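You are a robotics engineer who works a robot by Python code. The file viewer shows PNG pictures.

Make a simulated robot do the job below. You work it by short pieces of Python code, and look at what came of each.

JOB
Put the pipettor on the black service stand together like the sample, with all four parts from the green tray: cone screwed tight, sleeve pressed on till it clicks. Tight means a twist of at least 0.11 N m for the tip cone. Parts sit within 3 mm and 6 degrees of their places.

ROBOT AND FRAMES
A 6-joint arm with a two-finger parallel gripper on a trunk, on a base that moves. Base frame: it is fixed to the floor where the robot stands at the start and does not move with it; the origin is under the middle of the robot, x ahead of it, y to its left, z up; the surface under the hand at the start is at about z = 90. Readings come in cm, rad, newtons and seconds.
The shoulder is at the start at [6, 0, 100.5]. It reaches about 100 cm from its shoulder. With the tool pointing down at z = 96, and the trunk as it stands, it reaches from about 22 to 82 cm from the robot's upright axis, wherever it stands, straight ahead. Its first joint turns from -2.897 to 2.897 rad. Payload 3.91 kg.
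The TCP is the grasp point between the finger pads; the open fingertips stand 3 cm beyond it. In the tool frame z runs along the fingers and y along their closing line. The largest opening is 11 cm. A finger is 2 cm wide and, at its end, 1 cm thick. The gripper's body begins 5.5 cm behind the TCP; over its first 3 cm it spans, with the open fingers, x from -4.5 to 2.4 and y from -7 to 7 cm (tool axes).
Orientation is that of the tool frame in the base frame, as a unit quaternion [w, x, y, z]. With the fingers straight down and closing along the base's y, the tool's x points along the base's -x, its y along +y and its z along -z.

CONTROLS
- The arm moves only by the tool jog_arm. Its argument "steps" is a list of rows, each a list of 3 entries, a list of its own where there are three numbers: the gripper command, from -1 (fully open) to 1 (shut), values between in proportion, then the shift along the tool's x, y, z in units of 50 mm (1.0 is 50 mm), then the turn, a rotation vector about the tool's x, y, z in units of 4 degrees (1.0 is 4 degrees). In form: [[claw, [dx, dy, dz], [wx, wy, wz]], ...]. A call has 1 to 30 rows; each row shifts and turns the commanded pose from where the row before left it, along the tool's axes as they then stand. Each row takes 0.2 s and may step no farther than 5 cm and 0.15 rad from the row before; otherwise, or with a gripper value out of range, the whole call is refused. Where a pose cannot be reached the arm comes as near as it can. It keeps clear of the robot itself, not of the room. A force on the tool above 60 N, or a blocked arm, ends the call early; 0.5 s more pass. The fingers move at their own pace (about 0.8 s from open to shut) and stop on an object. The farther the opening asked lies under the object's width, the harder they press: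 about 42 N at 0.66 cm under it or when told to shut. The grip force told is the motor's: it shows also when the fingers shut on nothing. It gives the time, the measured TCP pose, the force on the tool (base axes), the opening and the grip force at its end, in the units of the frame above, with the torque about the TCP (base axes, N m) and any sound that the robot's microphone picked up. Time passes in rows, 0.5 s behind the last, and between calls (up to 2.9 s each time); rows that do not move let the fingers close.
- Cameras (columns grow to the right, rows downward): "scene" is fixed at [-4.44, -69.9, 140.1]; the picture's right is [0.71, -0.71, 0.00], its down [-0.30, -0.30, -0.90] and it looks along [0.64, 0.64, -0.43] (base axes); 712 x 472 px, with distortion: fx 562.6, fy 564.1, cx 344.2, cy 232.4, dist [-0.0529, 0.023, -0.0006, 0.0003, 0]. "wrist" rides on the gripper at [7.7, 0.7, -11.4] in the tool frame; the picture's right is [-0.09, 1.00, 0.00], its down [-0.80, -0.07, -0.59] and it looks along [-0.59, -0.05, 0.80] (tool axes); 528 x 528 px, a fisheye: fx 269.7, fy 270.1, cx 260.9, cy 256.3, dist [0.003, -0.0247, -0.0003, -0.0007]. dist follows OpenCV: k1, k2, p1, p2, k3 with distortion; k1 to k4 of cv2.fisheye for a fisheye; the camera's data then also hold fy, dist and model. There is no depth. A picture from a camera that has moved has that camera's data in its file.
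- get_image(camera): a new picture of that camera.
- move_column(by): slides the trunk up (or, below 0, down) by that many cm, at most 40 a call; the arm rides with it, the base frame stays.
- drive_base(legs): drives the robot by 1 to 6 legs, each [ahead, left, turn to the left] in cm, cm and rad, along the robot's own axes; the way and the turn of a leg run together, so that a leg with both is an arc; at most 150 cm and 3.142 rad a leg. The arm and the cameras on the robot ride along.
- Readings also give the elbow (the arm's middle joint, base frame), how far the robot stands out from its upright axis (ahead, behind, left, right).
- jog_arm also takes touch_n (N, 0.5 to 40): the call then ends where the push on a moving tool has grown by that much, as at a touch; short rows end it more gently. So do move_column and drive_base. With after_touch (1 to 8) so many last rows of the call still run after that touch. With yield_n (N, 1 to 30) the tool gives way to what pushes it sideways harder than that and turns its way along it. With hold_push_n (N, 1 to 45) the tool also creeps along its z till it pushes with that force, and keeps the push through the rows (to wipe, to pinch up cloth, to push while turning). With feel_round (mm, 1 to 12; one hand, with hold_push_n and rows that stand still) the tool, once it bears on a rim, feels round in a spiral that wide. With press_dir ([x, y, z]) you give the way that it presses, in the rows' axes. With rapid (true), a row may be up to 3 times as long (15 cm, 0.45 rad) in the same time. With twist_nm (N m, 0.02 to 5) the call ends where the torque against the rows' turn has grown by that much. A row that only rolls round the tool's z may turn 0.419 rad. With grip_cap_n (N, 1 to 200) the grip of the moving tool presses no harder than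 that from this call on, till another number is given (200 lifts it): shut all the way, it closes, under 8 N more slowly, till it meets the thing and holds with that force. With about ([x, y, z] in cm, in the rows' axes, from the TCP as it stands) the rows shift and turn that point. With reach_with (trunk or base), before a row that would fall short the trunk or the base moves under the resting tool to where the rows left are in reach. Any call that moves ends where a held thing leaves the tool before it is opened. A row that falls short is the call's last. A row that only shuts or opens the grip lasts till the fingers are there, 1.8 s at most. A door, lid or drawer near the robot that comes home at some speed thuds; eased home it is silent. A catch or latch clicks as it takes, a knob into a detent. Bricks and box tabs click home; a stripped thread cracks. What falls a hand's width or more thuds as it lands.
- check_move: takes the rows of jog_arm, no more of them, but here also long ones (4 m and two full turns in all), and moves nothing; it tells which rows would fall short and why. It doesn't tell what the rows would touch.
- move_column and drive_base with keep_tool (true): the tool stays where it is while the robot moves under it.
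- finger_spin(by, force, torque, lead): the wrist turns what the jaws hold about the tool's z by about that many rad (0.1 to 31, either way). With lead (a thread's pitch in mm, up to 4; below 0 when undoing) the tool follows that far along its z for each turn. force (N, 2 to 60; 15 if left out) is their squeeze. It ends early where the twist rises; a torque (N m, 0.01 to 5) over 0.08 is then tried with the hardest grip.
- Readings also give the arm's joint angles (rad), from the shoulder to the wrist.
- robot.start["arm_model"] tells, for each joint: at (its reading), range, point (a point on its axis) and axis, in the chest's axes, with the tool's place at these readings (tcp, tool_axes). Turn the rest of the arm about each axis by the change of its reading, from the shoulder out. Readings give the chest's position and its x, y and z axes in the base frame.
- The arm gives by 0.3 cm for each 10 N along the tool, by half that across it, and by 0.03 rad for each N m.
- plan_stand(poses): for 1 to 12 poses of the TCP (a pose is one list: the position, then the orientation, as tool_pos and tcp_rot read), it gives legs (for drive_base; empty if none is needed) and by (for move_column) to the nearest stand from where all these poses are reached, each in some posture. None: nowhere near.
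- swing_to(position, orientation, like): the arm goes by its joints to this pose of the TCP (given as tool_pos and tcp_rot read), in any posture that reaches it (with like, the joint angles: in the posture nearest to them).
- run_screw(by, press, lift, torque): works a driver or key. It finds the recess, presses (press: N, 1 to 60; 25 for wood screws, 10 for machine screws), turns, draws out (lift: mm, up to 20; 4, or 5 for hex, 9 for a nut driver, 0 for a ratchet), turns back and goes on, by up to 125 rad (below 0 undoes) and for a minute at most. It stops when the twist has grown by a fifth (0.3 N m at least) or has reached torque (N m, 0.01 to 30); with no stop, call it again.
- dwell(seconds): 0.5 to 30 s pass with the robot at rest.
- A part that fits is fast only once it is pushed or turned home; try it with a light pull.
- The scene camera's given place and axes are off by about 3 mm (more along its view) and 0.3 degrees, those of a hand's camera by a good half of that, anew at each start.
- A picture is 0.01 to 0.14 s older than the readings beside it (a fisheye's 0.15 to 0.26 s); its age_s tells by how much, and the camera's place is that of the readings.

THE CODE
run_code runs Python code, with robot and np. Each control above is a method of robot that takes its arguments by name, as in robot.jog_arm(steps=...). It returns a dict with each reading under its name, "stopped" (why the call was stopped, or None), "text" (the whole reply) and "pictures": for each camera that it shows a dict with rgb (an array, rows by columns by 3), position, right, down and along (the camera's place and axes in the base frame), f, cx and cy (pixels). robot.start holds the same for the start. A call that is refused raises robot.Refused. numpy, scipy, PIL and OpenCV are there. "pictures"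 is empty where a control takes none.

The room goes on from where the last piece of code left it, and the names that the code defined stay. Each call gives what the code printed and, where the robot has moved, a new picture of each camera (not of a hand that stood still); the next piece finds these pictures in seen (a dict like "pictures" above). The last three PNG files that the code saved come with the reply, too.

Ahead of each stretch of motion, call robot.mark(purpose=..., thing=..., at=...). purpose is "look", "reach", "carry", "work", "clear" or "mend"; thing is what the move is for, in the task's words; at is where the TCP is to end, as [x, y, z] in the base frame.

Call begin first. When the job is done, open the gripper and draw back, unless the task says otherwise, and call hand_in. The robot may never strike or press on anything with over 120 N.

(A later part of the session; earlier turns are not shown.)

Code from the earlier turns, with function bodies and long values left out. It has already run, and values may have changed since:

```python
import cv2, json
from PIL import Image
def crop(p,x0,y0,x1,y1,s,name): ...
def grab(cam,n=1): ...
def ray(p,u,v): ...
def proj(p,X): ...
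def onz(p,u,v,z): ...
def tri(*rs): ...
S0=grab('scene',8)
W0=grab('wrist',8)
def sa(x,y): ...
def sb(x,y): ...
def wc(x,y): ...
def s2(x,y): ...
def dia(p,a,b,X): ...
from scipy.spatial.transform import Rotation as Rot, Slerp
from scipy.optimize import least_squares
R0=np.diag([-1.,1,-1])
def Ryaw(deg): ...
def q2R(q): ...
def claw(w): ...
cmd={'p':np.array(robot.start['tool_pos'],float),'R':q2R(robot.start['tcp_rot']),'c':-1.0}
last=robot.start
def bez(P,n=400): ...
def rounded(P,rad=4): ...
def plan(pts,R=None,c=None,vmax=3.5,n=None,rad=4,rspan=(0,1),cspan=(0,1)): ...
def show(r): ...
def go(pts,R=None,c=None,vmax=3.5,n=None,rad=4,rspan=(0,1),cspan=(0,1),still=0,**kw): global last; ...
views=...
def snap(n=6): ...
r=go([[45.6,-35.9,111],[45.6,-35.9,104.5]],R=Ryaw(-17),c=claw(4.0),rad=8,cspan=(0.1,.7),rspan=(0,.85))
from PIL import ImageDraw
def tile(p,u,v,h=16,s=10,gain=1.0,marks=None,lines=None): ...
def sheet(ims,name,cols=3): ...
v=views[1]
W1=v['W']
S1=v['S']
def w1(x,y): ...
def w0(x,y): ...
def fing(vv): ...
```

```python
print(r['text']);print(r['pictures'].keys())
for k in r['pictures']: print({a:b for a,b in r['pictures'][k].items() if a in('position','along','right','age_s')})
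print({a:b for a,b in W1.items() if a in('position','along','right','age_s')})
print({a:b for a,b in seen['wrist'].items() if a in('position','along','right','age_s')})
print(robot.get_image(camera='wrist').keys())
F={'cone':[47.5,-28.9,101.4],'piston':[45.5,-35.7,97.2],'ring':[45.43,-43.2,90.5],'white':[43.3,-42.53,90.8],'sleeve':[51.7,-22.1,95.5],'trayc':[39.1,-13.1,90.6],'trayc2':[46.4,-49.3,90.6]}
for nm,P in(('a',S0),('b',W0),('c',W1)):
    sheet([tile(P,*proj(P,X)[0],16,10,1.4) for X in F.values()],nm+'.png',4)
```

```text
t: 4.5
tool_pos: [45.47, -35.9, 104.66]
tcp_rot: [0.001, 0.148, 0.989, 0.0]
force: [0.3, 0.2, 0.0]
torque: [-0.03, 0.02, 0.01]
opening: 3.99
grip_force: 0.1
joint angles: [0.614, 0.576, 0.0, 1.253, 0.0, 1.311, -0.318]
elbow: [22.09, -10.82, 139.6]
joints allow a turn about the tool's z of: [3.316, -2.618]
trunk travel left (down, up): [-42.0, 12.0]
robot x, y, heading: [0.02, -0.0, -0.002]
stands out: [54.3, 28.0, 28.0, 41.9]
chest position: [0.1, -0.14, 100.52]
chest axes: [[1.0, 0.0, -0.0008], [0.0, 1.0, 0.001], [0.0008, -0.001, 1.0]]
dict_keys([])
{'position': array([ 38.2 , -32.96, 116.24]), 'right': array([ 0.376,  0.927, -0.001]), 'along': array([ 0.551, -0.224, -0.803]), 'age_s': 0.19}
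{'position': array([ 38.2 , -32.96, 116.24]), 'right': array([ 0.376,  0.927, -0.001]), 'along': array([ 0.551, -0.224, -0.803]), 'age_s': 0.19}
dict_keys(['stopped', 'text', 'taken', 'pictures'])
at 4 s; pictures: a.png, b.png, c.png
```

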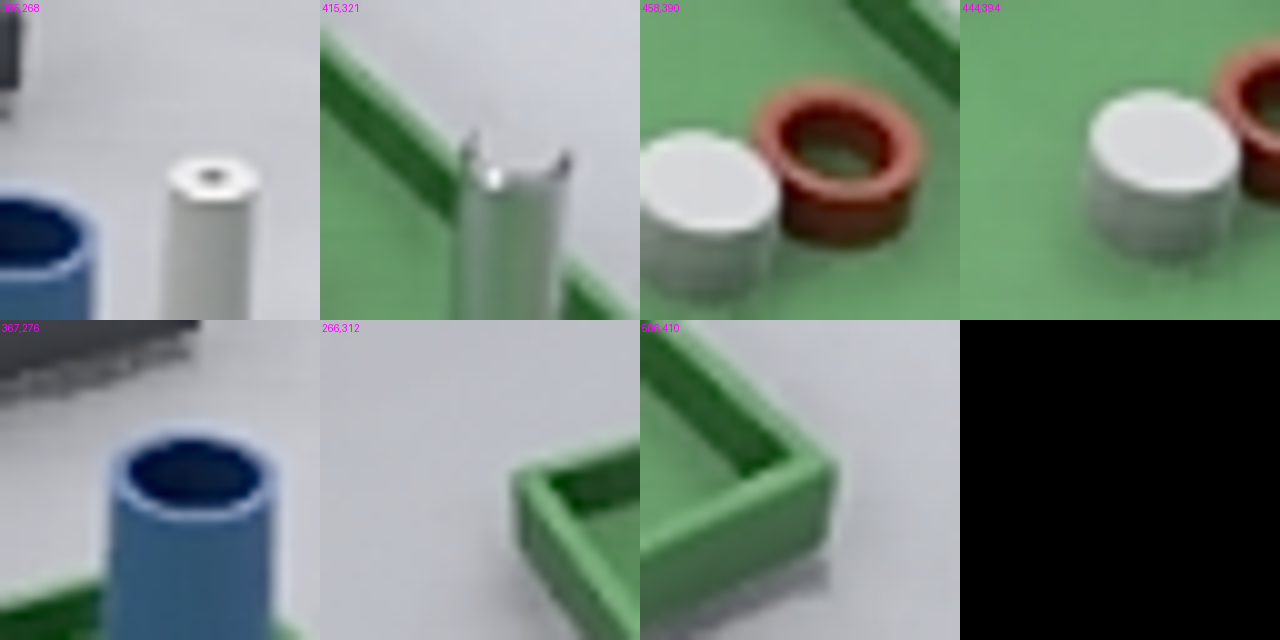

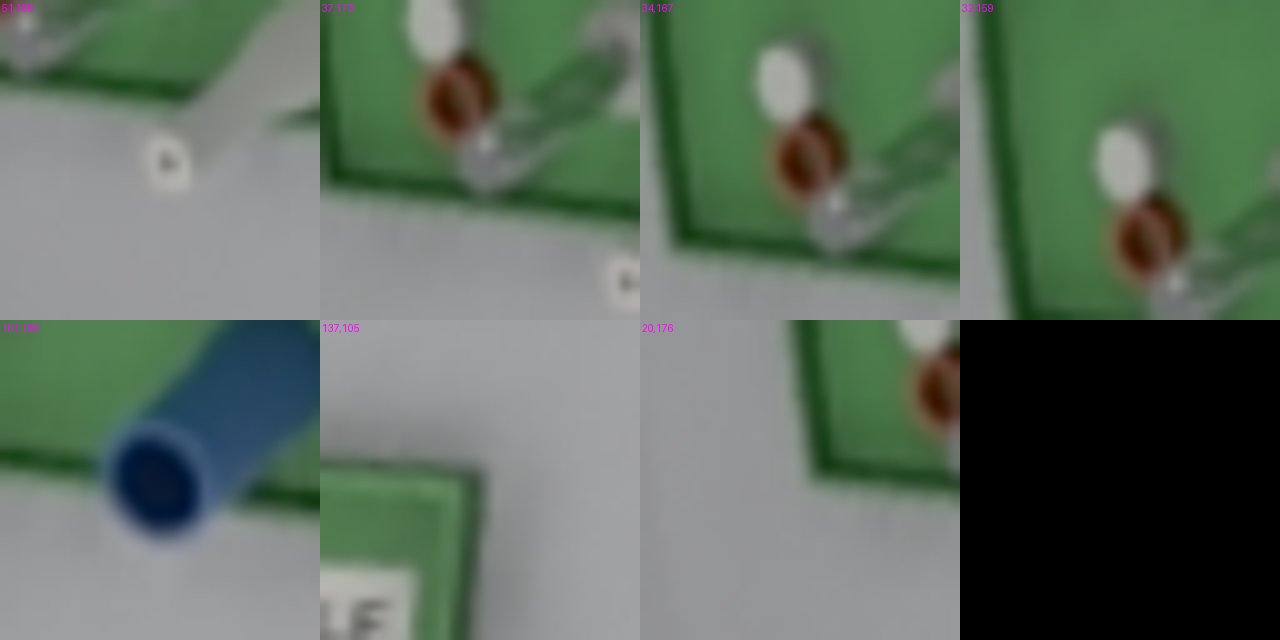

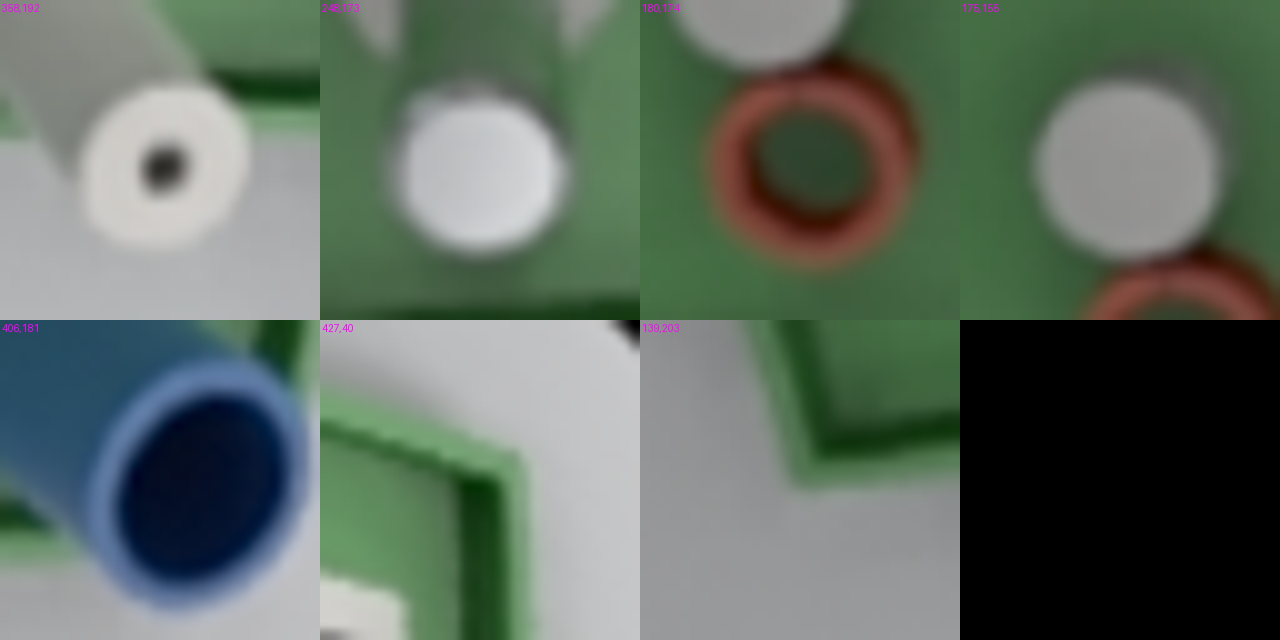

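```python
def T(x0,y0,x,y,s=10): return (x0+x/s-.5,y0+y/s-.5)
def blob(p,u,v,h=3,dark=True,it=4):
    g=np.asarray(p['rgb'],float).mean(2).astype(np.float32)
    for i in range(it):
        a=cv2.getRectSubPix(g,(2*h+1,2*h+1),(float(u),float(v)));a=-a if dark else a
        yy,xx=np.mgrid[-h:h+1,-h:h+1];m=(xx**2+yy**2<=h*h+1)
        w=np.clip(a-(a[m].max()*.4+a[m].min()*.6),0,None)*m
        u+=(w*xx).sum()/w.sum();v+=(w*yy).sum()/w.sum()
    return (float(u),float(v))
obs=[] # (name, view, cam, uv, sigma)
def ob(n,vi,cam,uv,s=.3): obs.append((n,vi,cam,np.array(uv,float),s))
ob('cone',0,'S',T(385,268,212,177),.2);ob('piston',0,'S',T(415,321,197,152),.5);ob('ring',0,'S',T(458,390,198,142));ob('white',0,'S',T(444,394,203,141));ob('sleeve',0,'S',T(367,276,194,154),.2);ob('trayc',0,'S',T(266,312,190,153),.7);ob('trayc2',0,'S',T(506,410,200,145),.7)
ob('cone',0,'W',T(51,185,168,162),.2);ob('piston',0,'W',T(37,173,163,160),.6);ob('ring',0,'W',T(34,167,160,163),.5);ob('white',0,'W',T(32,159,164,162));ob('sleeve',0,'W',T(101,185,156,163),.2);ob('trayc',0,'W',T(137,105,153,156),.7);ob('trayc2',0,'W',T(20,176,168,165),.8)
ob('cone',1,'W',T(358,192,164,167),.2);ob('piston',1,'W',T(248,173,160,173));ob('ring',1,'W',T(180,174,166,172));ob('white',1,'W',T(175,155,167,170));ob('sleeve',1,'W',T(406,181,201,166));ob('trayc',1,'W',T(427,40,204,136),.7);ob('trayc2',1,'W',T(139,203,154,171),.7)
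ob('body',0,'S',sb(393,112),.3);ob('body',0,'W',wc(873,750),.4)
ob('F-+',0,'W',T(115,200,395,77,7),.5);ob('F--',0,'W',T(115,200,444,255,7),.5);ob('F++',0,'W',T(335,190,121,49,7),.5);ob('F+-',0,'W',T(335,190,105,240,7),.5)
ob('F-+',1,'W',T(192,165,240,283,7),.5);ob('F--',1,'W',T(192,165,267,470,7),1);ob('F++',1,'W',T(192,165,723,241,7),.5)
ob('F++',1,'S',T(382,215,322,720,8),.5);ob('F+-',1,'S',T(382,215,418,689,8),.5);ob('F-+',1,'S',T(382,215,479,857,8),.5)
ob('F++',0,'S',T(178,22,113,445,7),.5);ob('F+-',0,'S',T(178,22,188,432,7),.5);ob('F-+',0,'S',T(178,22,400,514,7),.5)
G={'Gled':((280,377),(339,90),(238,64)),'G1':((408,289),(188,137),(148,195)),'G2':((343,297),(266,192),(207,196)),'G3':((168,306),(470,329),(355,216)),'G4':((112,306),(560,390),(420,220))}
for n,(w,s1,s0) in G.items():
    uv=blob(W1,*w,h=6 if n=='Gled' else 5,dark=n!='Gled');print(n,uv)
    ob(n,1,'W',uv,1.0);ob(n,1,'S',T(382,215,*s1,8),.5);ob(n,0,'S',T(165,0,*s0,8),.5)
def camR(p): 
    M=np.stack([p['right'],p['down'],p['along']],1).astype(float);U,_,Vt=np.linalg.svd(M);return U@Vt
Rm0=Rot.from_matrix(np.array([vv['R'].T@camR(vv['W']) for vv in views])).mean().as_matrix()
pm0=np.array([7.72,0.7,-11.44])
init={k:np.array(x,float) for k,x in F.items()};init['body']=np.array([59.7,-6.2,103.7])
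init.update(Gled=np.array([2.4,.5,-9.]),G1=np.array([2.4,4.5,-6.]),G2=np.array([2.4,2.5,-6.]),G3=np.array([2.4,-2.5,-6.]),G4=np.array([2.4,-4.5,-6.]))
def mkcam(base,pos,Rc):
    q=dict(base);q.update(position=pos,right=Rc[:,0],down=Rc[:,1],along=Rc[:,2]);return q
def rv(x): return Rot.from_rotvec(x).as_matrix()
BA={}
def solve(verbose=True):
    names=sorted({o[0] for o in obs if o[0][0]!='F'});nv=len(views)
    def unpack(x):
        sc=mkcam(S0,S0['position']+x[0:3],rv(x[3:6])@camR(S0))
        pm=pm0+x[6:9];Rm=rv(x[9:12])@Rm0;fg=x[12:15];png=pm0+x[15:18];Rng=rv(x[18:21])@Rm0
        P=[(views[i]['p']+x[21+6*i:24+6*i],rv(x[24+6*i:27+6*i])@views[i]['R']) for i in range(nv)]
        X=dict(zip(names,x[21+6*nv:].reshape(-1,3)))
        wc_=[mkcam(views[i]['W'],p+R@pm,R@Rm) for i,(p,R) in enumerate(P)]
        return sc,pm,Rm,fg,png,Rng,P,X,wc_
    def res(x,det=False):
        sc,pm,Rm,fg,png,Rng,P,X,wc_=unpack(x)
        out=[x[0:3]/.35,x[3:6]/.005,(x[6:9]-x[15:18])/.15,(x[9:12]-x[18:21])/.003,(fg-[.97,.03,3.0])/[.06,.06,.05],x[15:18]/.03]
        for i,(p,R) in enumerate(P):
            out+=[x[21+6*i:24+6*i]/.06,x[24+6*i:27+6*i]/.0015,(p+R@png-views[i]['W']['position'])/.06,Rot.from_matrix(R@Rng@camR(views[i]['W']).T).as_rotvec()/.0015]
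        D=[]
        for n,vi,cam,uv,s in obs:
            p,R=P[vi]
            if n[0]=='F': Y=p+R@np.array([fg[0]*(1 if n[2]=='+' else -1),(views[vi]['open']/2+fg[1])*(1 if n[1]=='+' else -1),fg[2]])
            elif n[0]=='G': Y=p+R@X[n]
            else: Y=X[n]
            e=proj(sc if cam=='S' else wc_[vi],Y)[0]-uv;out.append(e/s);D.append((n,vi,cam,e,s))
        return D if det else np.concatenate(out)
    x0=np.r_[np.zeros(12),[.97,.03,3.0],np.zeros(6+6*nv),np.concatenate([init[n] for n in names])]
    s=least_squares(res,x0,loss='soft_l1',f_scale=2,x_scale='jac')
    sc,pm,Rm,fg,png,Rng,P,X,wc_=unpack(s.x);sd=np.sqrt(np.diag(np.linalg.pinv(s.jac.T@s.jac)))
    BA.update(sc=sc,pm=pm,Rm=Rm,fg=fg,png=png,Rng=Rng,P=P,X=X,W=wc_);init.update(X)
    if verbose:
        print('cost',s.cost,'scene',s.x[:3],np.degrees(s.x[3:6]),'mount',pm,np.degrees(s.x[9:12]),sd[6:9],'fg',fg)
        for k,n in enumerate(names): 
            if n not in G: print(n,X[n],sd[21+6*nv+3*k:24+6*nv+3*k])
        for i,(p,R) in list(enumerate(P))[-3:]: print('pose',i,p,'zaxis',R[:,2])
        print('big:',[(n,vi,cam,e.round(2).tolist()) for n,vi,cam,e,sg in res(s.x,True) if np.abs(e).max()>2*sg])
solve()
```

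```text
Gled (280.03775586838066, 376.4473388175953)
G1 (405.91790409444917, 288.47828593466045)
G2 (342.7500534140745, 295.3124717312949)
G3 (168.6358093243136, 305.5487329542156)
G4 (112.40241120879625, 305.7767489146975)
cost 12.591570483607793 scene [0.266 0.46  0.031] [0.031 0.055 0.215] mount [  7.675   0.764 -11.524] [ 0.302 -0.058  0.03 ] [0.046 0.038 0.063] fg [0.95  0.065 3.008]
body [ 59.476  -6.347 104.198] [0.092 0.074 0.102]
cone [ 47.502 -29.031 101.6  ] [0.058 0.049 0.086]
piston [ 45.399 -35.72   97.839] [0.066 0.053 0.114]
ring [ 45.33  -42.998  91.313] [0.072 0.065 0.113]
sleeve [ 51.537 -22.194  96.054] [0.068 0.06  0.091]
trayc [ 38.925 -13.22   91.301] [0.089 0.103 0.138]
trayc2 [ 46.289 -49.071  91.401] [0.104 0.093 0.147]
white [ 43.252 -42.359  91.608] [0.069 0.063 0.11 ]
pose 0 [ 43.471   5.843 126.382] zaxis [-0.001  0.001 -1.   ]
pose 1 [ 45.437 -35.896 104.692] zaxis [ 0.001  0.001 -1.   ]
big: []
at 4 s; pictures: none, as the robot has not moved
```

```python
print(tri(ray(BA['sc'],*s2(469,660)),ray(BA['W'][1],*w1(540,385))))
cmd['p']=BA['P'][1][0].copy();cmd['R']=BA['P'][1][1].copy()
robot.mark(purpose='reach',thing='piston',at=[45.4,-35.72,98.3])
r=go([[45.40,-35.72,98.3]],R=Ryaw(-17),c=claw(3.0),vmax=2)
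v=snap()
def wcam(vv=None):
    vv=views[-1] if vv is None else vv
    Rc=camR(vv['W'])@BA['Rng'].T
    R=Rot.from_matrix(np.array([Rc,vv['R']])).mean().as_matrix()
    p=.5*(vv['p']+vv['W']['position']-R@BA['png'])
    return mkcam(vv['W'],p+R@BA['pm'],R@BA['Rm']),p,R
def scam(vv=None):
    vv=views[-1] if vv is None else vv
    q=dict(BA['sc']);q['rgb']=vv['S']['rgb'];return q
def circ(c,r,n=24):
    a=np.linspace(0,2*np.pi,n,endpoint=False);return np.array(c)+r*np.stack([np.cos(a),np.sin(a),0*a],1)
Wc,p,R=wcam();print(p,R[:,2])
X=BA['X'];rad={'cone':.58,'piston':.62,'ring':1.0,'white':.9,'sleeve':1.05}
sheet([tile(Wc,*proj(Wc,X[k])[0],24,8,1.3,proj(Wc,np.vstack([circ(X[k],rad[k]),X[k]]))) for k in rad],'a.png',3)
```

```text
(array([ 45.329, -35.699,  92.589]), [0.06147183345681638, 0.061471833456831645])
stopped: None
t: 6.3
tool_pos: [45.46, -35.83, 98.29]
tcp_rot: [-0.002, 0.148, 0.989, 0.001]
force: [0.7, -0.3, -0.3]
torque: [-0.02, 0.04, 0.05]
opening: 2.89
grip_force: 0.1
joint angles: [0.614, 0.641, 0.0, 1.344, 0.0, 1.157, -0.318]
joints allow a turn about the tool's z of: [3.316, -2.618]
cmd [ 45.4  -35.72  98.3 ] rot err deg [ 0.147  0.21  -0.022]
view 2
[ 45.41  -35.857  98.269] [-0.003  0.003 -1.   ]
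at 6 s; pictures: scene, wrist, a.png
```

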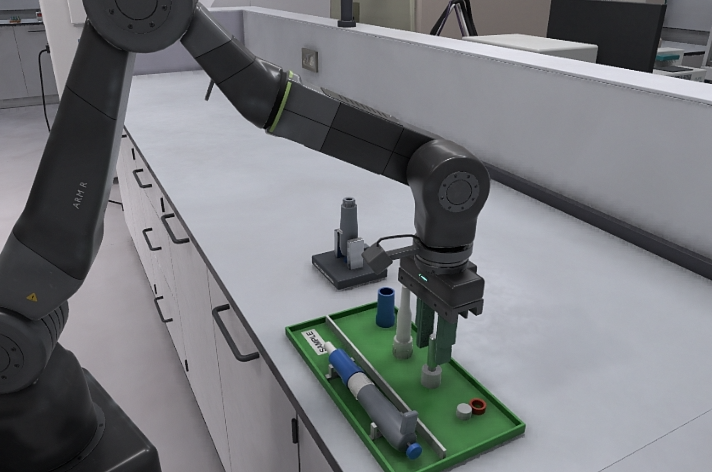

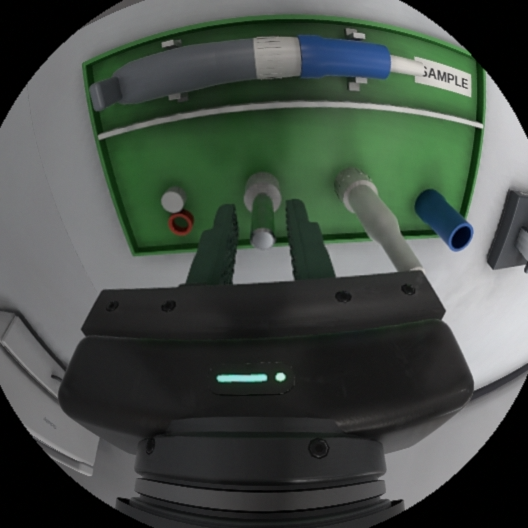

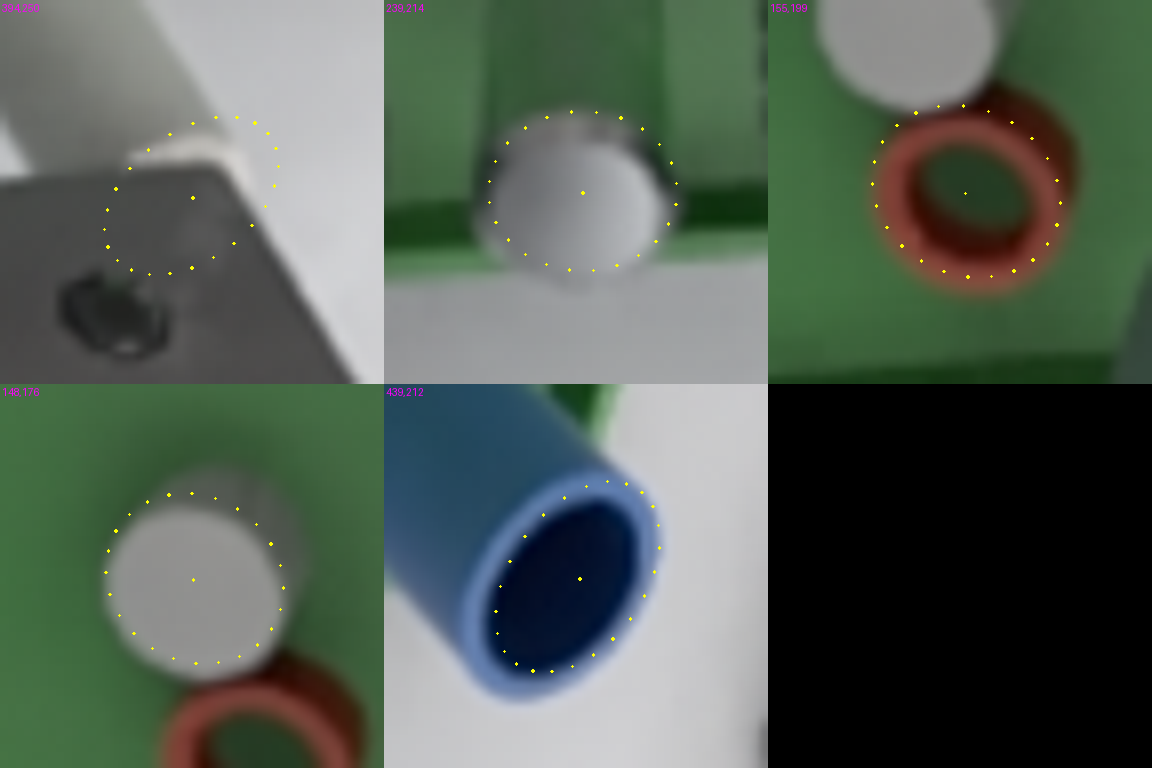

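```python
ob('piston',2,'W',T(239,214,578-384,208,8),.5);ob('ring',2,'W',T(155,199,969-768,206,8));ob('white',2,'W',T(148,176,195,593-384,8));ob('sleeve',2,'W',T(439,212,563-384,587-384,8))
import inspect
def gobs(vi,names=('Gled','G1','G2','G3','G4')):
    vv=views[vi];Wc,p,R=wcam(vv);sc=scam(vv);ims=[]
    for n in names:
        uv0=proj(sc,p+R@BA['X'][n])[0]
        if n=='Gled': continue
        uv=blob(sc,*uv0,h=2,dark=True);print(n,np.round(np.array(uv)-uv0,2))
        if np.linalg.norm(np.array(uv)-uv0)<1.5: ob(n,vi,'S',uv,.5)
gobs(2)
SO=.0025
def solve(verbose=True):
    names=sorted({o[0] for o in obs if o[0][0]!='F'});nv=len(views)
    def unpack(x):
        sc=mkcam(S0,S0['position']+x[0:3],rv(x[3:6])@camR(S0))
        pm=pm0+x[6:9];Rm=rv(x[9:12])@Rm0;fg=x[12:15];png=pm0+x[15:18];Rng=rv(x[18:21])@Rm0
        P=[(views[i]['p']+x[21+6*i:24+6*i],rv(x[24+6*i:27+6*i])@views[i]['R']) for i in range(nv)]
        X=dict(zip(names,x[21+6*nv:].reshape(-1,3)))
        wc_=[mkcam(views[i]['W'],p+R@pm,R@Rm) for i,(p,R) in enumerate(P)]
        return sc,pm,Rm,fg,png,Rng,P,X,wc_
    cR=[camR(vv['W']) for vv in views]
    def res(x,det=False):
        sc,pm,Rm,fg,png,Rng,P,X,wc_=unpack(x)
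        out=[x[0:3]/.35,x[3:6]/.005,(x[6:9]-x[15:18])/.15,(x[9:12]-x[18:21])/.003,(fg-[.97,.03,3.0])/[.06,.06,.05],x[15:18]/.03]
        for i,(p,R) in enumerate(P):
            M=R@Rng@cR[i].T
            out+=[x[21+6*i:24+6*i]/.07,x[24+6*i:27+6*i]/SO,(p+R@png-views[i]['W']['position'])/.07,np.array([M[2,1],M[0,2],M[1,0]])/SO]
        D=[]
        for n,vi,cam,uv,s in obs:
            p,R=P[vi]
            if n[0]=='F': Y=p+R@np.array([fg[0]*(1 if n[2]=='+' else -1),(views[vi]['open']/2+fg[1])*(1 if n[1]=='+' else -1),fg[2]])
            elif n[0]=='G': Y=p+R@X[n]
            else: Y=X[n]
            e=proj(sc if cam=='S' else wc_[vi],Y)[0]-uv;out.append(e/s);D.append((n,vi,cam,e,s))
        return D if det else np.concatenate(out)
    x0=np.r_[np.zeros(12),[.97,.03,3.0],np.zeros(6+6*nv),np.concatenate([init[n] for n in names])]
    s=least_squares(res,x0,loss='soft_l1',f_scale=2,x_scale='jac',max_nfev=15)
    sc,pm,Rm,fg,png,Rng,P,X,wc_=unpack(s.x);sd=np.sqrt(np.diag(np.linalg.pinv(s.jac.T@s.jac)))
    BA.update(sc=sc,pm=pm,Rm=Rm,fg=fg,png=png,Rng=Rng,P=P,X=X,W=wc_);init.update(X)
    if verbose:
        print('cost',s.cost,'scene',s.x[:3],np.degrees(s.x[3:6]),'mount',pm,np.degrees(s.x[9:12]),sd[6:9],'fg',fg)
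        for k,n in enumerate(names): 
            if n not in G: print(n,X[n],sd[21+6*nv+3*k:24+6*nv+3*k])
        for i,(p,R) in list(enumerate(P))[-3:]: print('pose',i,p,'zaxis',R[:,2])
        print('big:',[(n,vi,cam,e.round(2).tolist()) for n,vi,cam,e,sg in res(s.x,True) if np.abs(e).max()>2*sg])
solve()
p,R=BA['P'][-1];print('piston in tool',R.T@(BA['X']['piston']-p))
crop(views[2]['W'],80,20,490,130,3,'a.png')
```

```text
G1 [-1.24 -0.47]
G2 [-0.96  0.13]
G3 [-1.41 -0.05]
G4 [-1.02  0.16]
cost 16.972675493667868 scene [0.233 0.361 0.037] [0.01  0.012 0.232] mount [  7.713   0.73  -11.539] [ 0.203 -0.147 -0.041] [0.048 0.041 0.063] fg [0.952 0.072 3.01 ]
body [ 59.547  -6.346 104.176] [0.091 0.075 0.1  ]
cone [ 47.571 -29.056 101.565] [0.056 0.045 0.079]
piston [ 45.468 -35.766  97.8  ] [0.063 0.047 0.102]
ring [ 45.437 -43.044  91.242] [0.064 0.058 0.098]
sleeve [ 51.621 -22.214  96.002] [0.064 0.055 0.083]
trayc [ 38.983 -13.226  91.248] [0.089 0.101 0.136]
trayc2 [ 46.382 -49.134  91.345] [0.101 0.088 0.137]
white [ 43.336 -42.411  91.547] [0.061 0.056 0.095]
pose 0 [ 43.476   5.841 126.384] zaxis [-0.001  0.    -1.   ]
pose 1 [ 45.495 -35.936 104.669] zaxis [ 0.002 -0.    -1.   ]
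pose 2 [ 45.345 -35.814  98.294] zaxis [-0.003  0.005 -1.   ]
big: []
piston in tool [-0.105  0.08   0.494]
at 6 s; pictures: a.png
```

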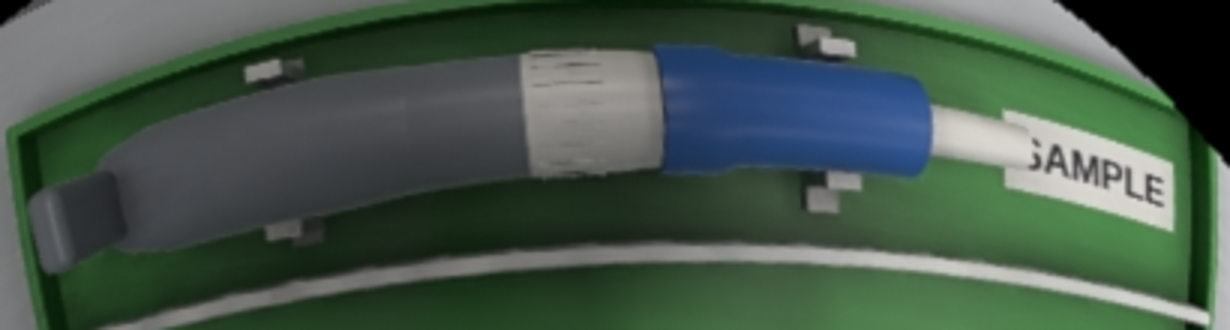

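```python
def grip(c,cap=None,d=(0,0,0),rows=2,**kw):
    global last
    if cap: kw['grip_cap_n']=cap
    d=np.array(d,float);st=[]
    if np.any(d): st.append([c,(cmd['R'].T@d/5).tolist(),[0,0,0]])
    st+=[[c,[0,0,0],[0,0,0]]]*rows
    r=robot.jog_arm(steps=st,**kw);last=r;cmd['c']=c;cmd['p']=cmd['p']+d;show(r);return r
r=grip(1.0,cap=25,d=(0.08,0.04,0),rows=3)
v=snap()
sheet([tile(v['W'],262,215,50,6,1.4),tile(v['S'],436,355,37,8,1.4)],'a.png',2)
```

```text
stopped: None
t: 8.1
tool_pos: [45.37, -35.75, 98.41]
tcp_rot: [0.0, 0.148, 0.989, -0.001]
force: [0.7, -0.5, 0.2]
mean force: [0.38, -0.07, 0.36]
torque: [0.01, 0.0, 0.0]
opening: 1.28
grip_force: 24.6
joint angles: [0.613, 0.641, 0.0, 1.342, 0.0, 1.155, -0.316]
joints allow a turn about the tool's z of: [3.316, -2.618]
view 3
at 8 s; pictures: scene, wrist, a.png
```

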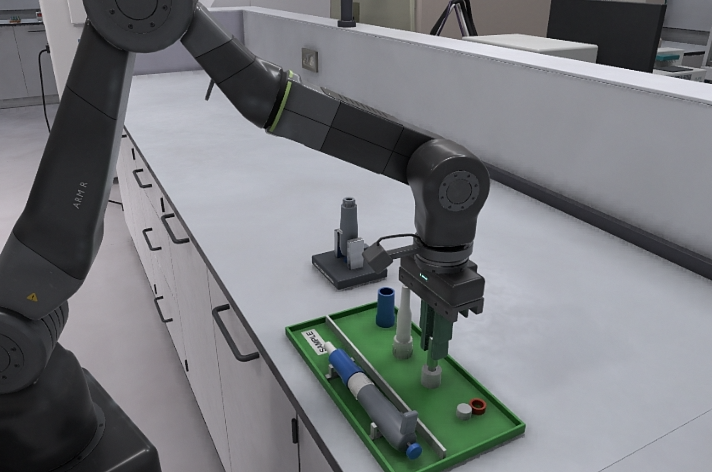

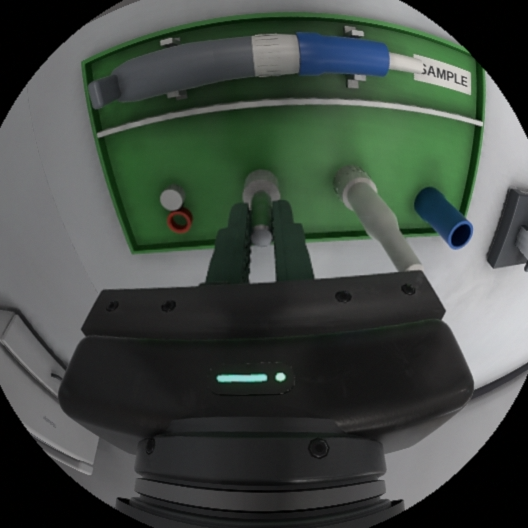

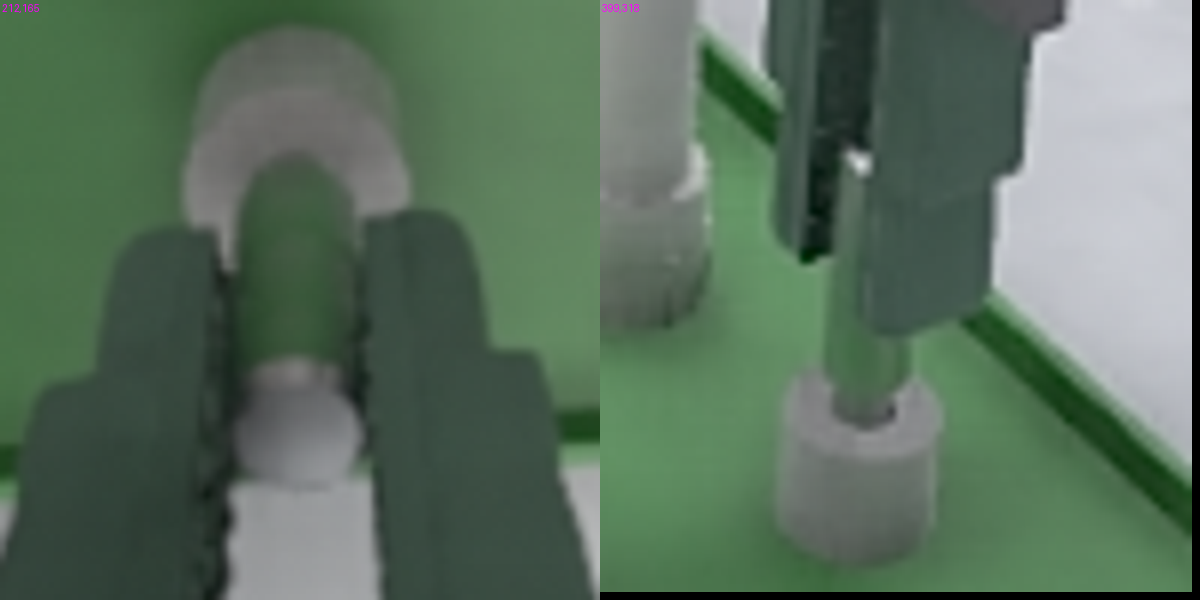

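```python
robot.mark(purpose='carry',thing='piston',at=[59.5,-6.35,113.6])
p0=cmd['p'].copy()
r=go([[p0[0],p0[1],117],[59.5,-6.35,117],[59.5,-6.35,113.6]],vmax=3.0,rad=6)
v=snap()
Wc,p,R=wcam();print(p,R[:,2])
sheet([tile(v['W'],262,200,50,7,1.4,proj(Wc,circ(BA['X']['body'],1.1))),tile(v['S'],349,178,44,8,1.4)],'a.png',2)
```

```text
stopped: None
t: 13.1
tool_pos: [59.39, -6.31, 113.51]
tcp_rot: [0.0, 0.148, 0.989, -0.002]
force: [0.2, -0.3, -0.3]
torque: [0.03, 0.0, 0.0]
opening: 1.27
grip_force: 24.4
joint angles: [-0.003, 0.531, 0.0, 1.068, -0.002, 1.541, 0.3]
joints allow a turn about the tool's z of: [2.618, -3.316]
cmd [ 59.5   -6.35 113.6 ] rot err deg [-0.227  0.034 -0.022]
view 4
[ 59.447  -6.362 113.523] [ 0.    -0.002 -1.   ]
at 13 s; pictures: scene, wrist, a.png
```

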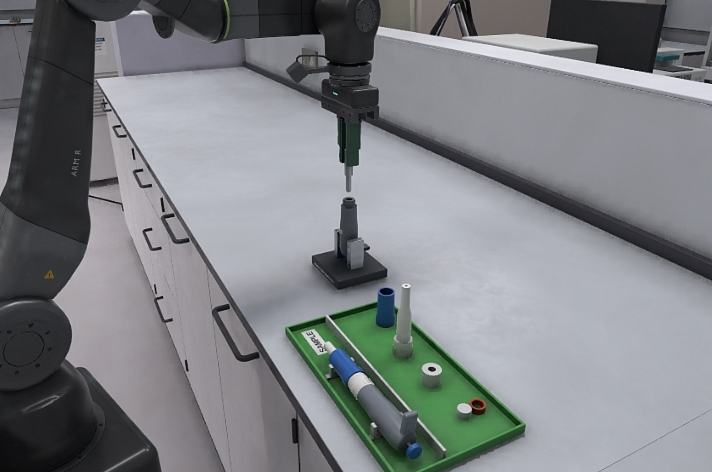

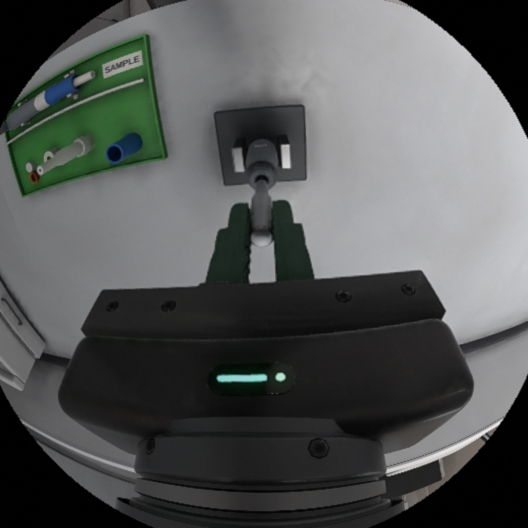

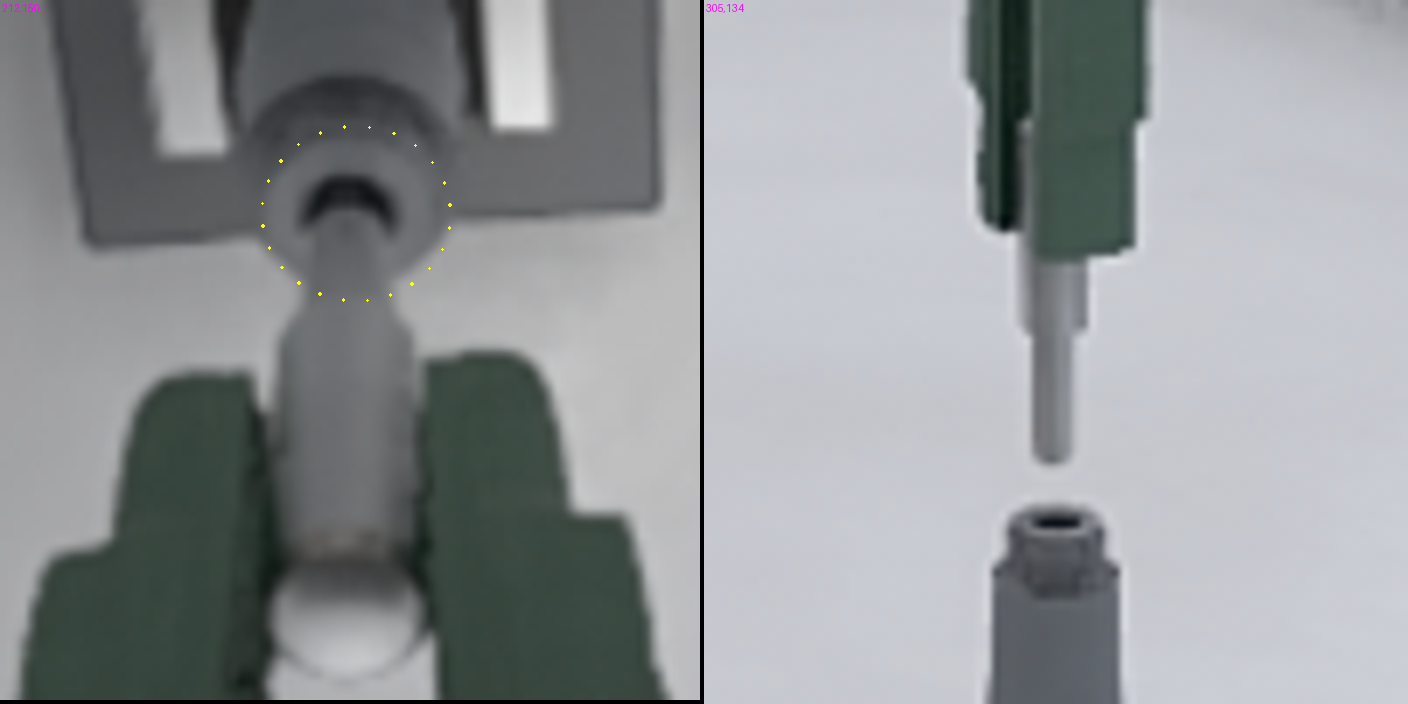

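```python
ob('body',4,'W',T(212,150,349,218,7),.5);ob('body',4,'S',T(305,134,356,522,8),.25)
ob('Gstem',4,'W',T(212,150,349,241,7),.6);ob('Gstem',4,'S',T(305,134,352,456,8),.4);init['Gstem']=np.array([0,0,8.])
gobs(4)
Wc,p,R=wcam();X=BA['X']
sheet([tile(Wc,*proj(Wc,X[k])[0],16,10,1.3,proj(Wc,X[k])) for k in ('cone','sleeve','white','trayc')]+[tile(Wc,262,180,16,10,1.6),tile(S0,349,208,16,10,1.6)],'a.png',3)
solve()
p,R=BA['P'][4];print('stem',p+R@BA['X']['Gstem'],'bore-stem',BA['X']['body']-(p+R@BA['X']['Gstem']))
```

```text
G1 [0.96 0.3 ]
G2 [ 0.36 -0.24]
G3 [ 0.39 -0.25]
G4 [0.37 0.04]
cost 29.814341135609634 scene [0.089 0.352 0.033] [-0.002 -0.021  0.185] mount [  7.709   0.701 -11.516] [ 0.105 -0.157 -0.049] [0.046 0.039 0.063] fg [0.951 0.069 3.023]
Gstem [ 0.12  -0.008  7.878] [0.068 0.048 0.108]
body [ 59.575  -6.408 104.154] [0.067 0.055 0.085]
cone [ 47.556 -29.063 101.53 ] [0.054 0.043 0.078]
piston [ 45.456 -35.774  97.753] [0.062 0.046 0.102]
ring [ 45.431 -43.058  91.176] [0.063 0.056 0.097]
sleeve [ 51.612 -22.216  95.967] [0.061 0.053 0.081]
trayc [ 38.968 -13.217  91.207] [0.086 0.1   0.136]
trayc2 [ 46.377 -49.157  91.275] [0.101 0.086 0.137]
white [ 43.325 -42.424  91.483] [0.06  0.055 0.094]
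pose 2 [ 45.323 -35.813  98.28 ] zaxis [-0.004  0.004 -1.   ]
pose 3 [ 45.494 -35.802  98.324] zaxis [-0.    -0.001 -1.   ]
pose 4 [ 59.487  -6.368 113.534] zaxis [-0.    -0.002 -1.   ]
big: []
stem [ 59.369  -6.354 105.656] bore-stem [ 0.206 -0.054 -1.502]
at 13 s; pictures: a.png
```

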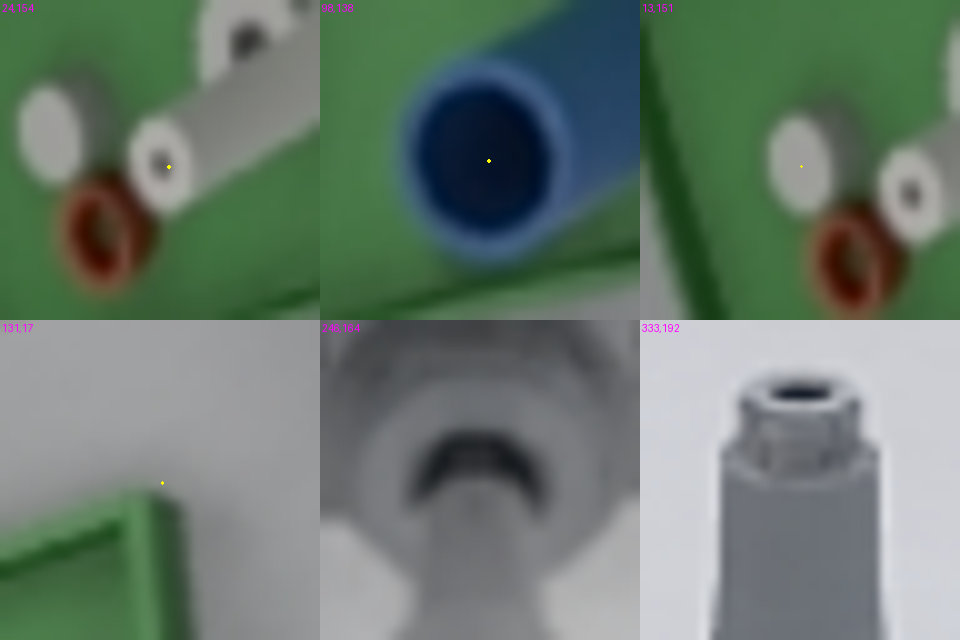

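```python
ob('cone',4,'W',T(24,154,161,164),.25);ob('sleeve',4,'W',T(98,138,164,161),.25);ob('white',4,'W',T(13,151,161,165),.3);ob('ring',4,'W',T(24,154,96,239),.4);ob('trayc',4,'W',T(131,17,153,168),.8)
solve()
p,R=BA['P'][4];d=BA['X']['body']-(p+R@BA['X']['Gstem']);print(d)
assert np.linalg.norm(d[:2])<.35
cmd['p']=p.copy()
t=p+[d[0],d[1],0]
robot.mark(purpose='carry',thing='piston',at=[t[0],t[1],109.1])
r=go([t+[0,0,-.7],t+[0,0,-4.7]],vmax=.35,rad=.3,touch_n=3)
v=snap()
sheet([tile(v['W'],262,215,50,7,1.4),tile(v['S'],349,188,44,8,1.4)],'a.png',2)
```

```text
cost 30.185019131890787 scene [0.296 0.341 0.004] [0.027 0.017 0.287] mount [  7.709   0.721 -11.532] [ 0.175 -0.145 -0.047] [0.045 0.037 0.062] fg [0.951 0.071 3.01 ]
Gstem [ 0.129 -0.012  7.848] [0.068 0.048 0.107]
body [ 59.535  -6.4   104.18 ] [0.063 0.051 0.083]
cone [ 47.515 -29.069 101.611] [0.049 0.041 0.074]
piston [ 45.438 -35.76   97.823] [0.061 0.045 0.101]
ring [ 45.41  -43.031  91.268] [0.062 0.056 0.095]
sleeve [ 51.58  -22.23   96.029] [0.053 0.046 0.075]
trayc [ 38.955 -13.285  91.298] [0.079 0.077 0.117]
trayc2 [ 46.351 -49.117  91.38 ] [0.1   0.086 0.135]
white [ 43.312 -42.401  91.567] [0.059 0.055 0.092]
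pose 2 [ 45.324 -35.807  98.306] zaxis [-0.003  0.004 -1.   ]
pose 3 [ 45.493 -35.801  98.324] zaxis [-0.    -0.001 -1.   ]
pose 4 [ 59.469  -6.352 113.52 ] zaxis [-0.001 -0.002 -1.   ]
big: []
[ 0.199 -0.062 -1.492]
stopped: stopped in row 8: the force on the tool changed by as much as was asked; the commanded pose now lies on the row's line, as far along as the tool got
t: 15.2
tool_pos: [59.72, -6.38, 111.91]
tcp_rot: [-0.002, 0.148, 0.989, 0.001]
force: [-1.7, 1.5, -0.6]
torque: [0.14, 0.1, -0.01]
opening: 1.27
grip_force: 24.6
joint angles: [-0.002, 0.546, 0.0, 1.091, 0.003, 1.506, 0.298]
joints allow a turn about the tool's z of: [2.618, -3.316]
stopped in row 8: the force on the tool changed by as much as was asked; the commanded pose now lies on the row's line, as far along as the tool got
cmd [ 59.72  -6.38 111.91] rot err deg [ 0.147  0.21  -0.022]
view 5
at 15 s; pictures: scene, wrist, a.png
```

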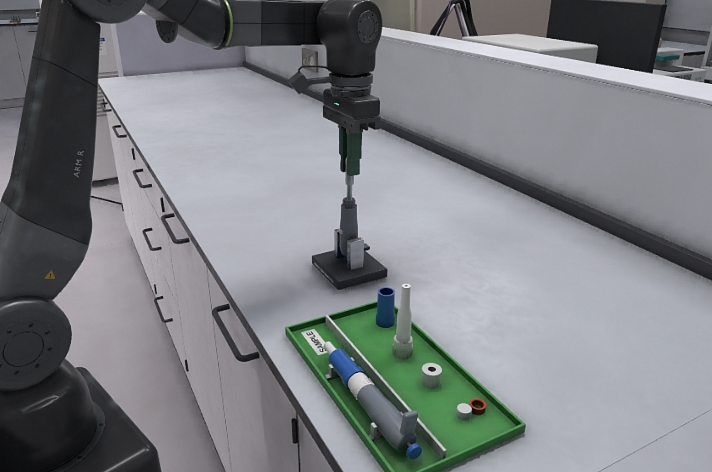

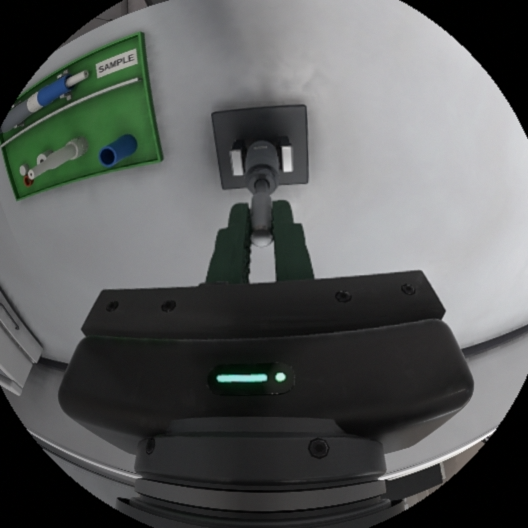

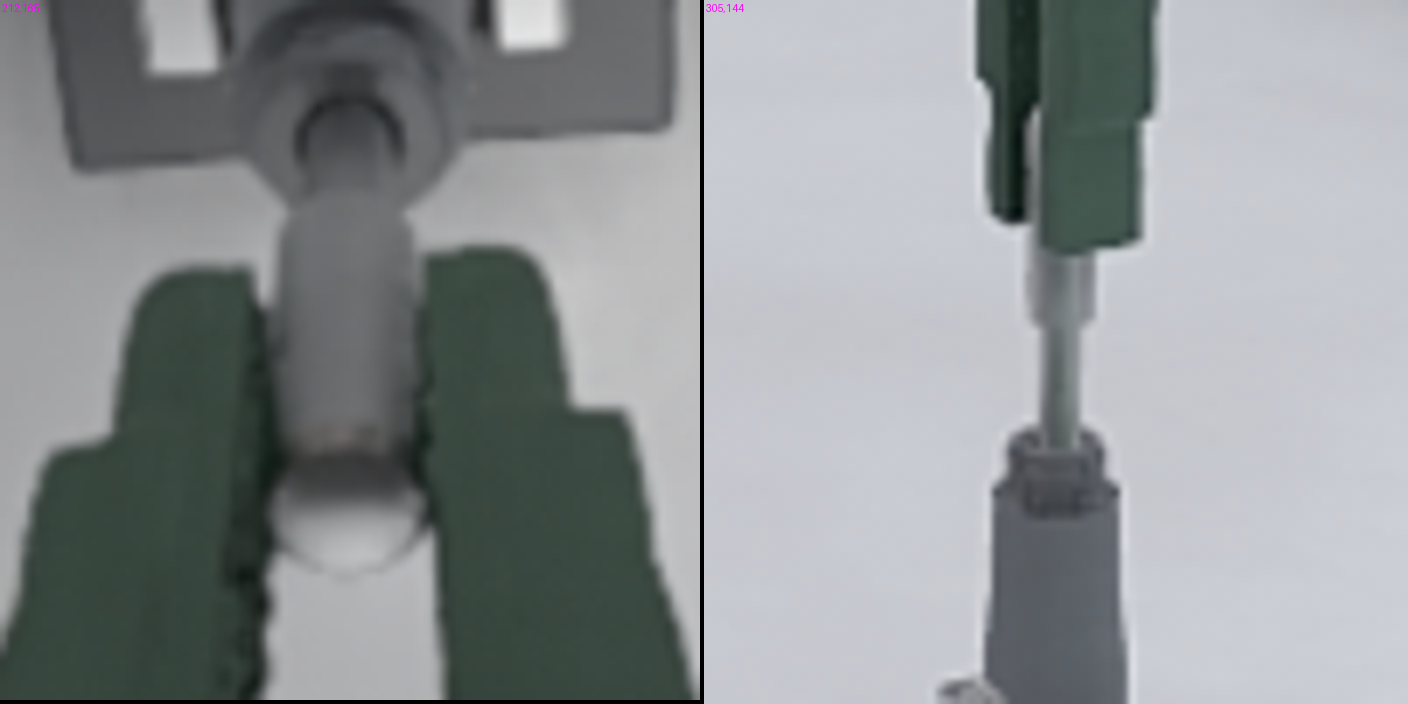

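```python
cmd.update(p=np.array([t[0],t[1],111.91]),R=Ryaw(-17))
def go(pts,R=None,c=None,vmax=3.5,n=None,rad=4,rspan=(0,1),cspan=(0,1),still=0,**kw):
    global last
    p0=cmd['p'].copy()
    rows,p,Rn,c=plan(pts,R,c,vmax,n,rad,rspan,cspan)
    rows+= [[c,[0,0,0],[0,0,0]]]*still
    r=robot.jog_arm(steps=rows,**kw);last=r
    if r['stopped']:
        C=rounded([p0]+list(pts),rad);C=np.vstack([np.linspace(a,b,200) for a,b in zip(C[:-1],C[1:])])
        cmd.update(p=C[np.argmin(np.linalg.norm(C-np.array(r['tool_pos']),axis=1))],c=c)
        Rm=q2R(r['tcp_rot']);cmd['R']=Rn if Rot.from_matrix(Rm@Rn.T).magnitude()<.02 else Rm
    else: cmd.update(p=p,R=Rn,c=c)
    show(r);print('cmd',cmd['p'],'rot err deg',np.degrees(Rot.from_matrix(q2R(r['tcp_rot'])@Rn.T).as_rotvec()))
    return r
t=cmd['p']+[-.1,.09,0]
r=go([[t[0],t[1],111.8],[t[0],t[1],108.7]],vmax=.35,rad=.1,touch_n=4)
v=snap()
sheet([tile(v['W'],262,215,50,7,1.4),tile(v['S'],349,188,44,8,1.4)],'a.png',2)
```

```text
stopped: stopped in row 12: the force on the tool changed by as much as was asked; the commanded pose now lies on the row's line, as far along as the tool got
t: 18.1
tool_pos: [59.62, -6.39, 109.13]
tcp_rot: [0.002, 0.147, 0.989, 0.0]
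force: [1.4, -0.3, -0.4]
torque: [-0.01, -0.1, -0.01]
opening: 1.27
grip_force: 24.4
joint angles: [-0.005, 0.555, 0.0, 1.157, -0.002, 1.426, 0.302]
joints allow a turn about the tool's z of: [2.618, -3.316]
stopped in row 12: the force on the tool changed by as much as was asked; the commanded pose now lies on the row's line, as far along as the tool got
cmd [ 59.568  -6.324 109.137] rot err deg [-0.034 -0.227  0.091]
view 6
at 18 s; pictures: scene, wrist, a.png
```

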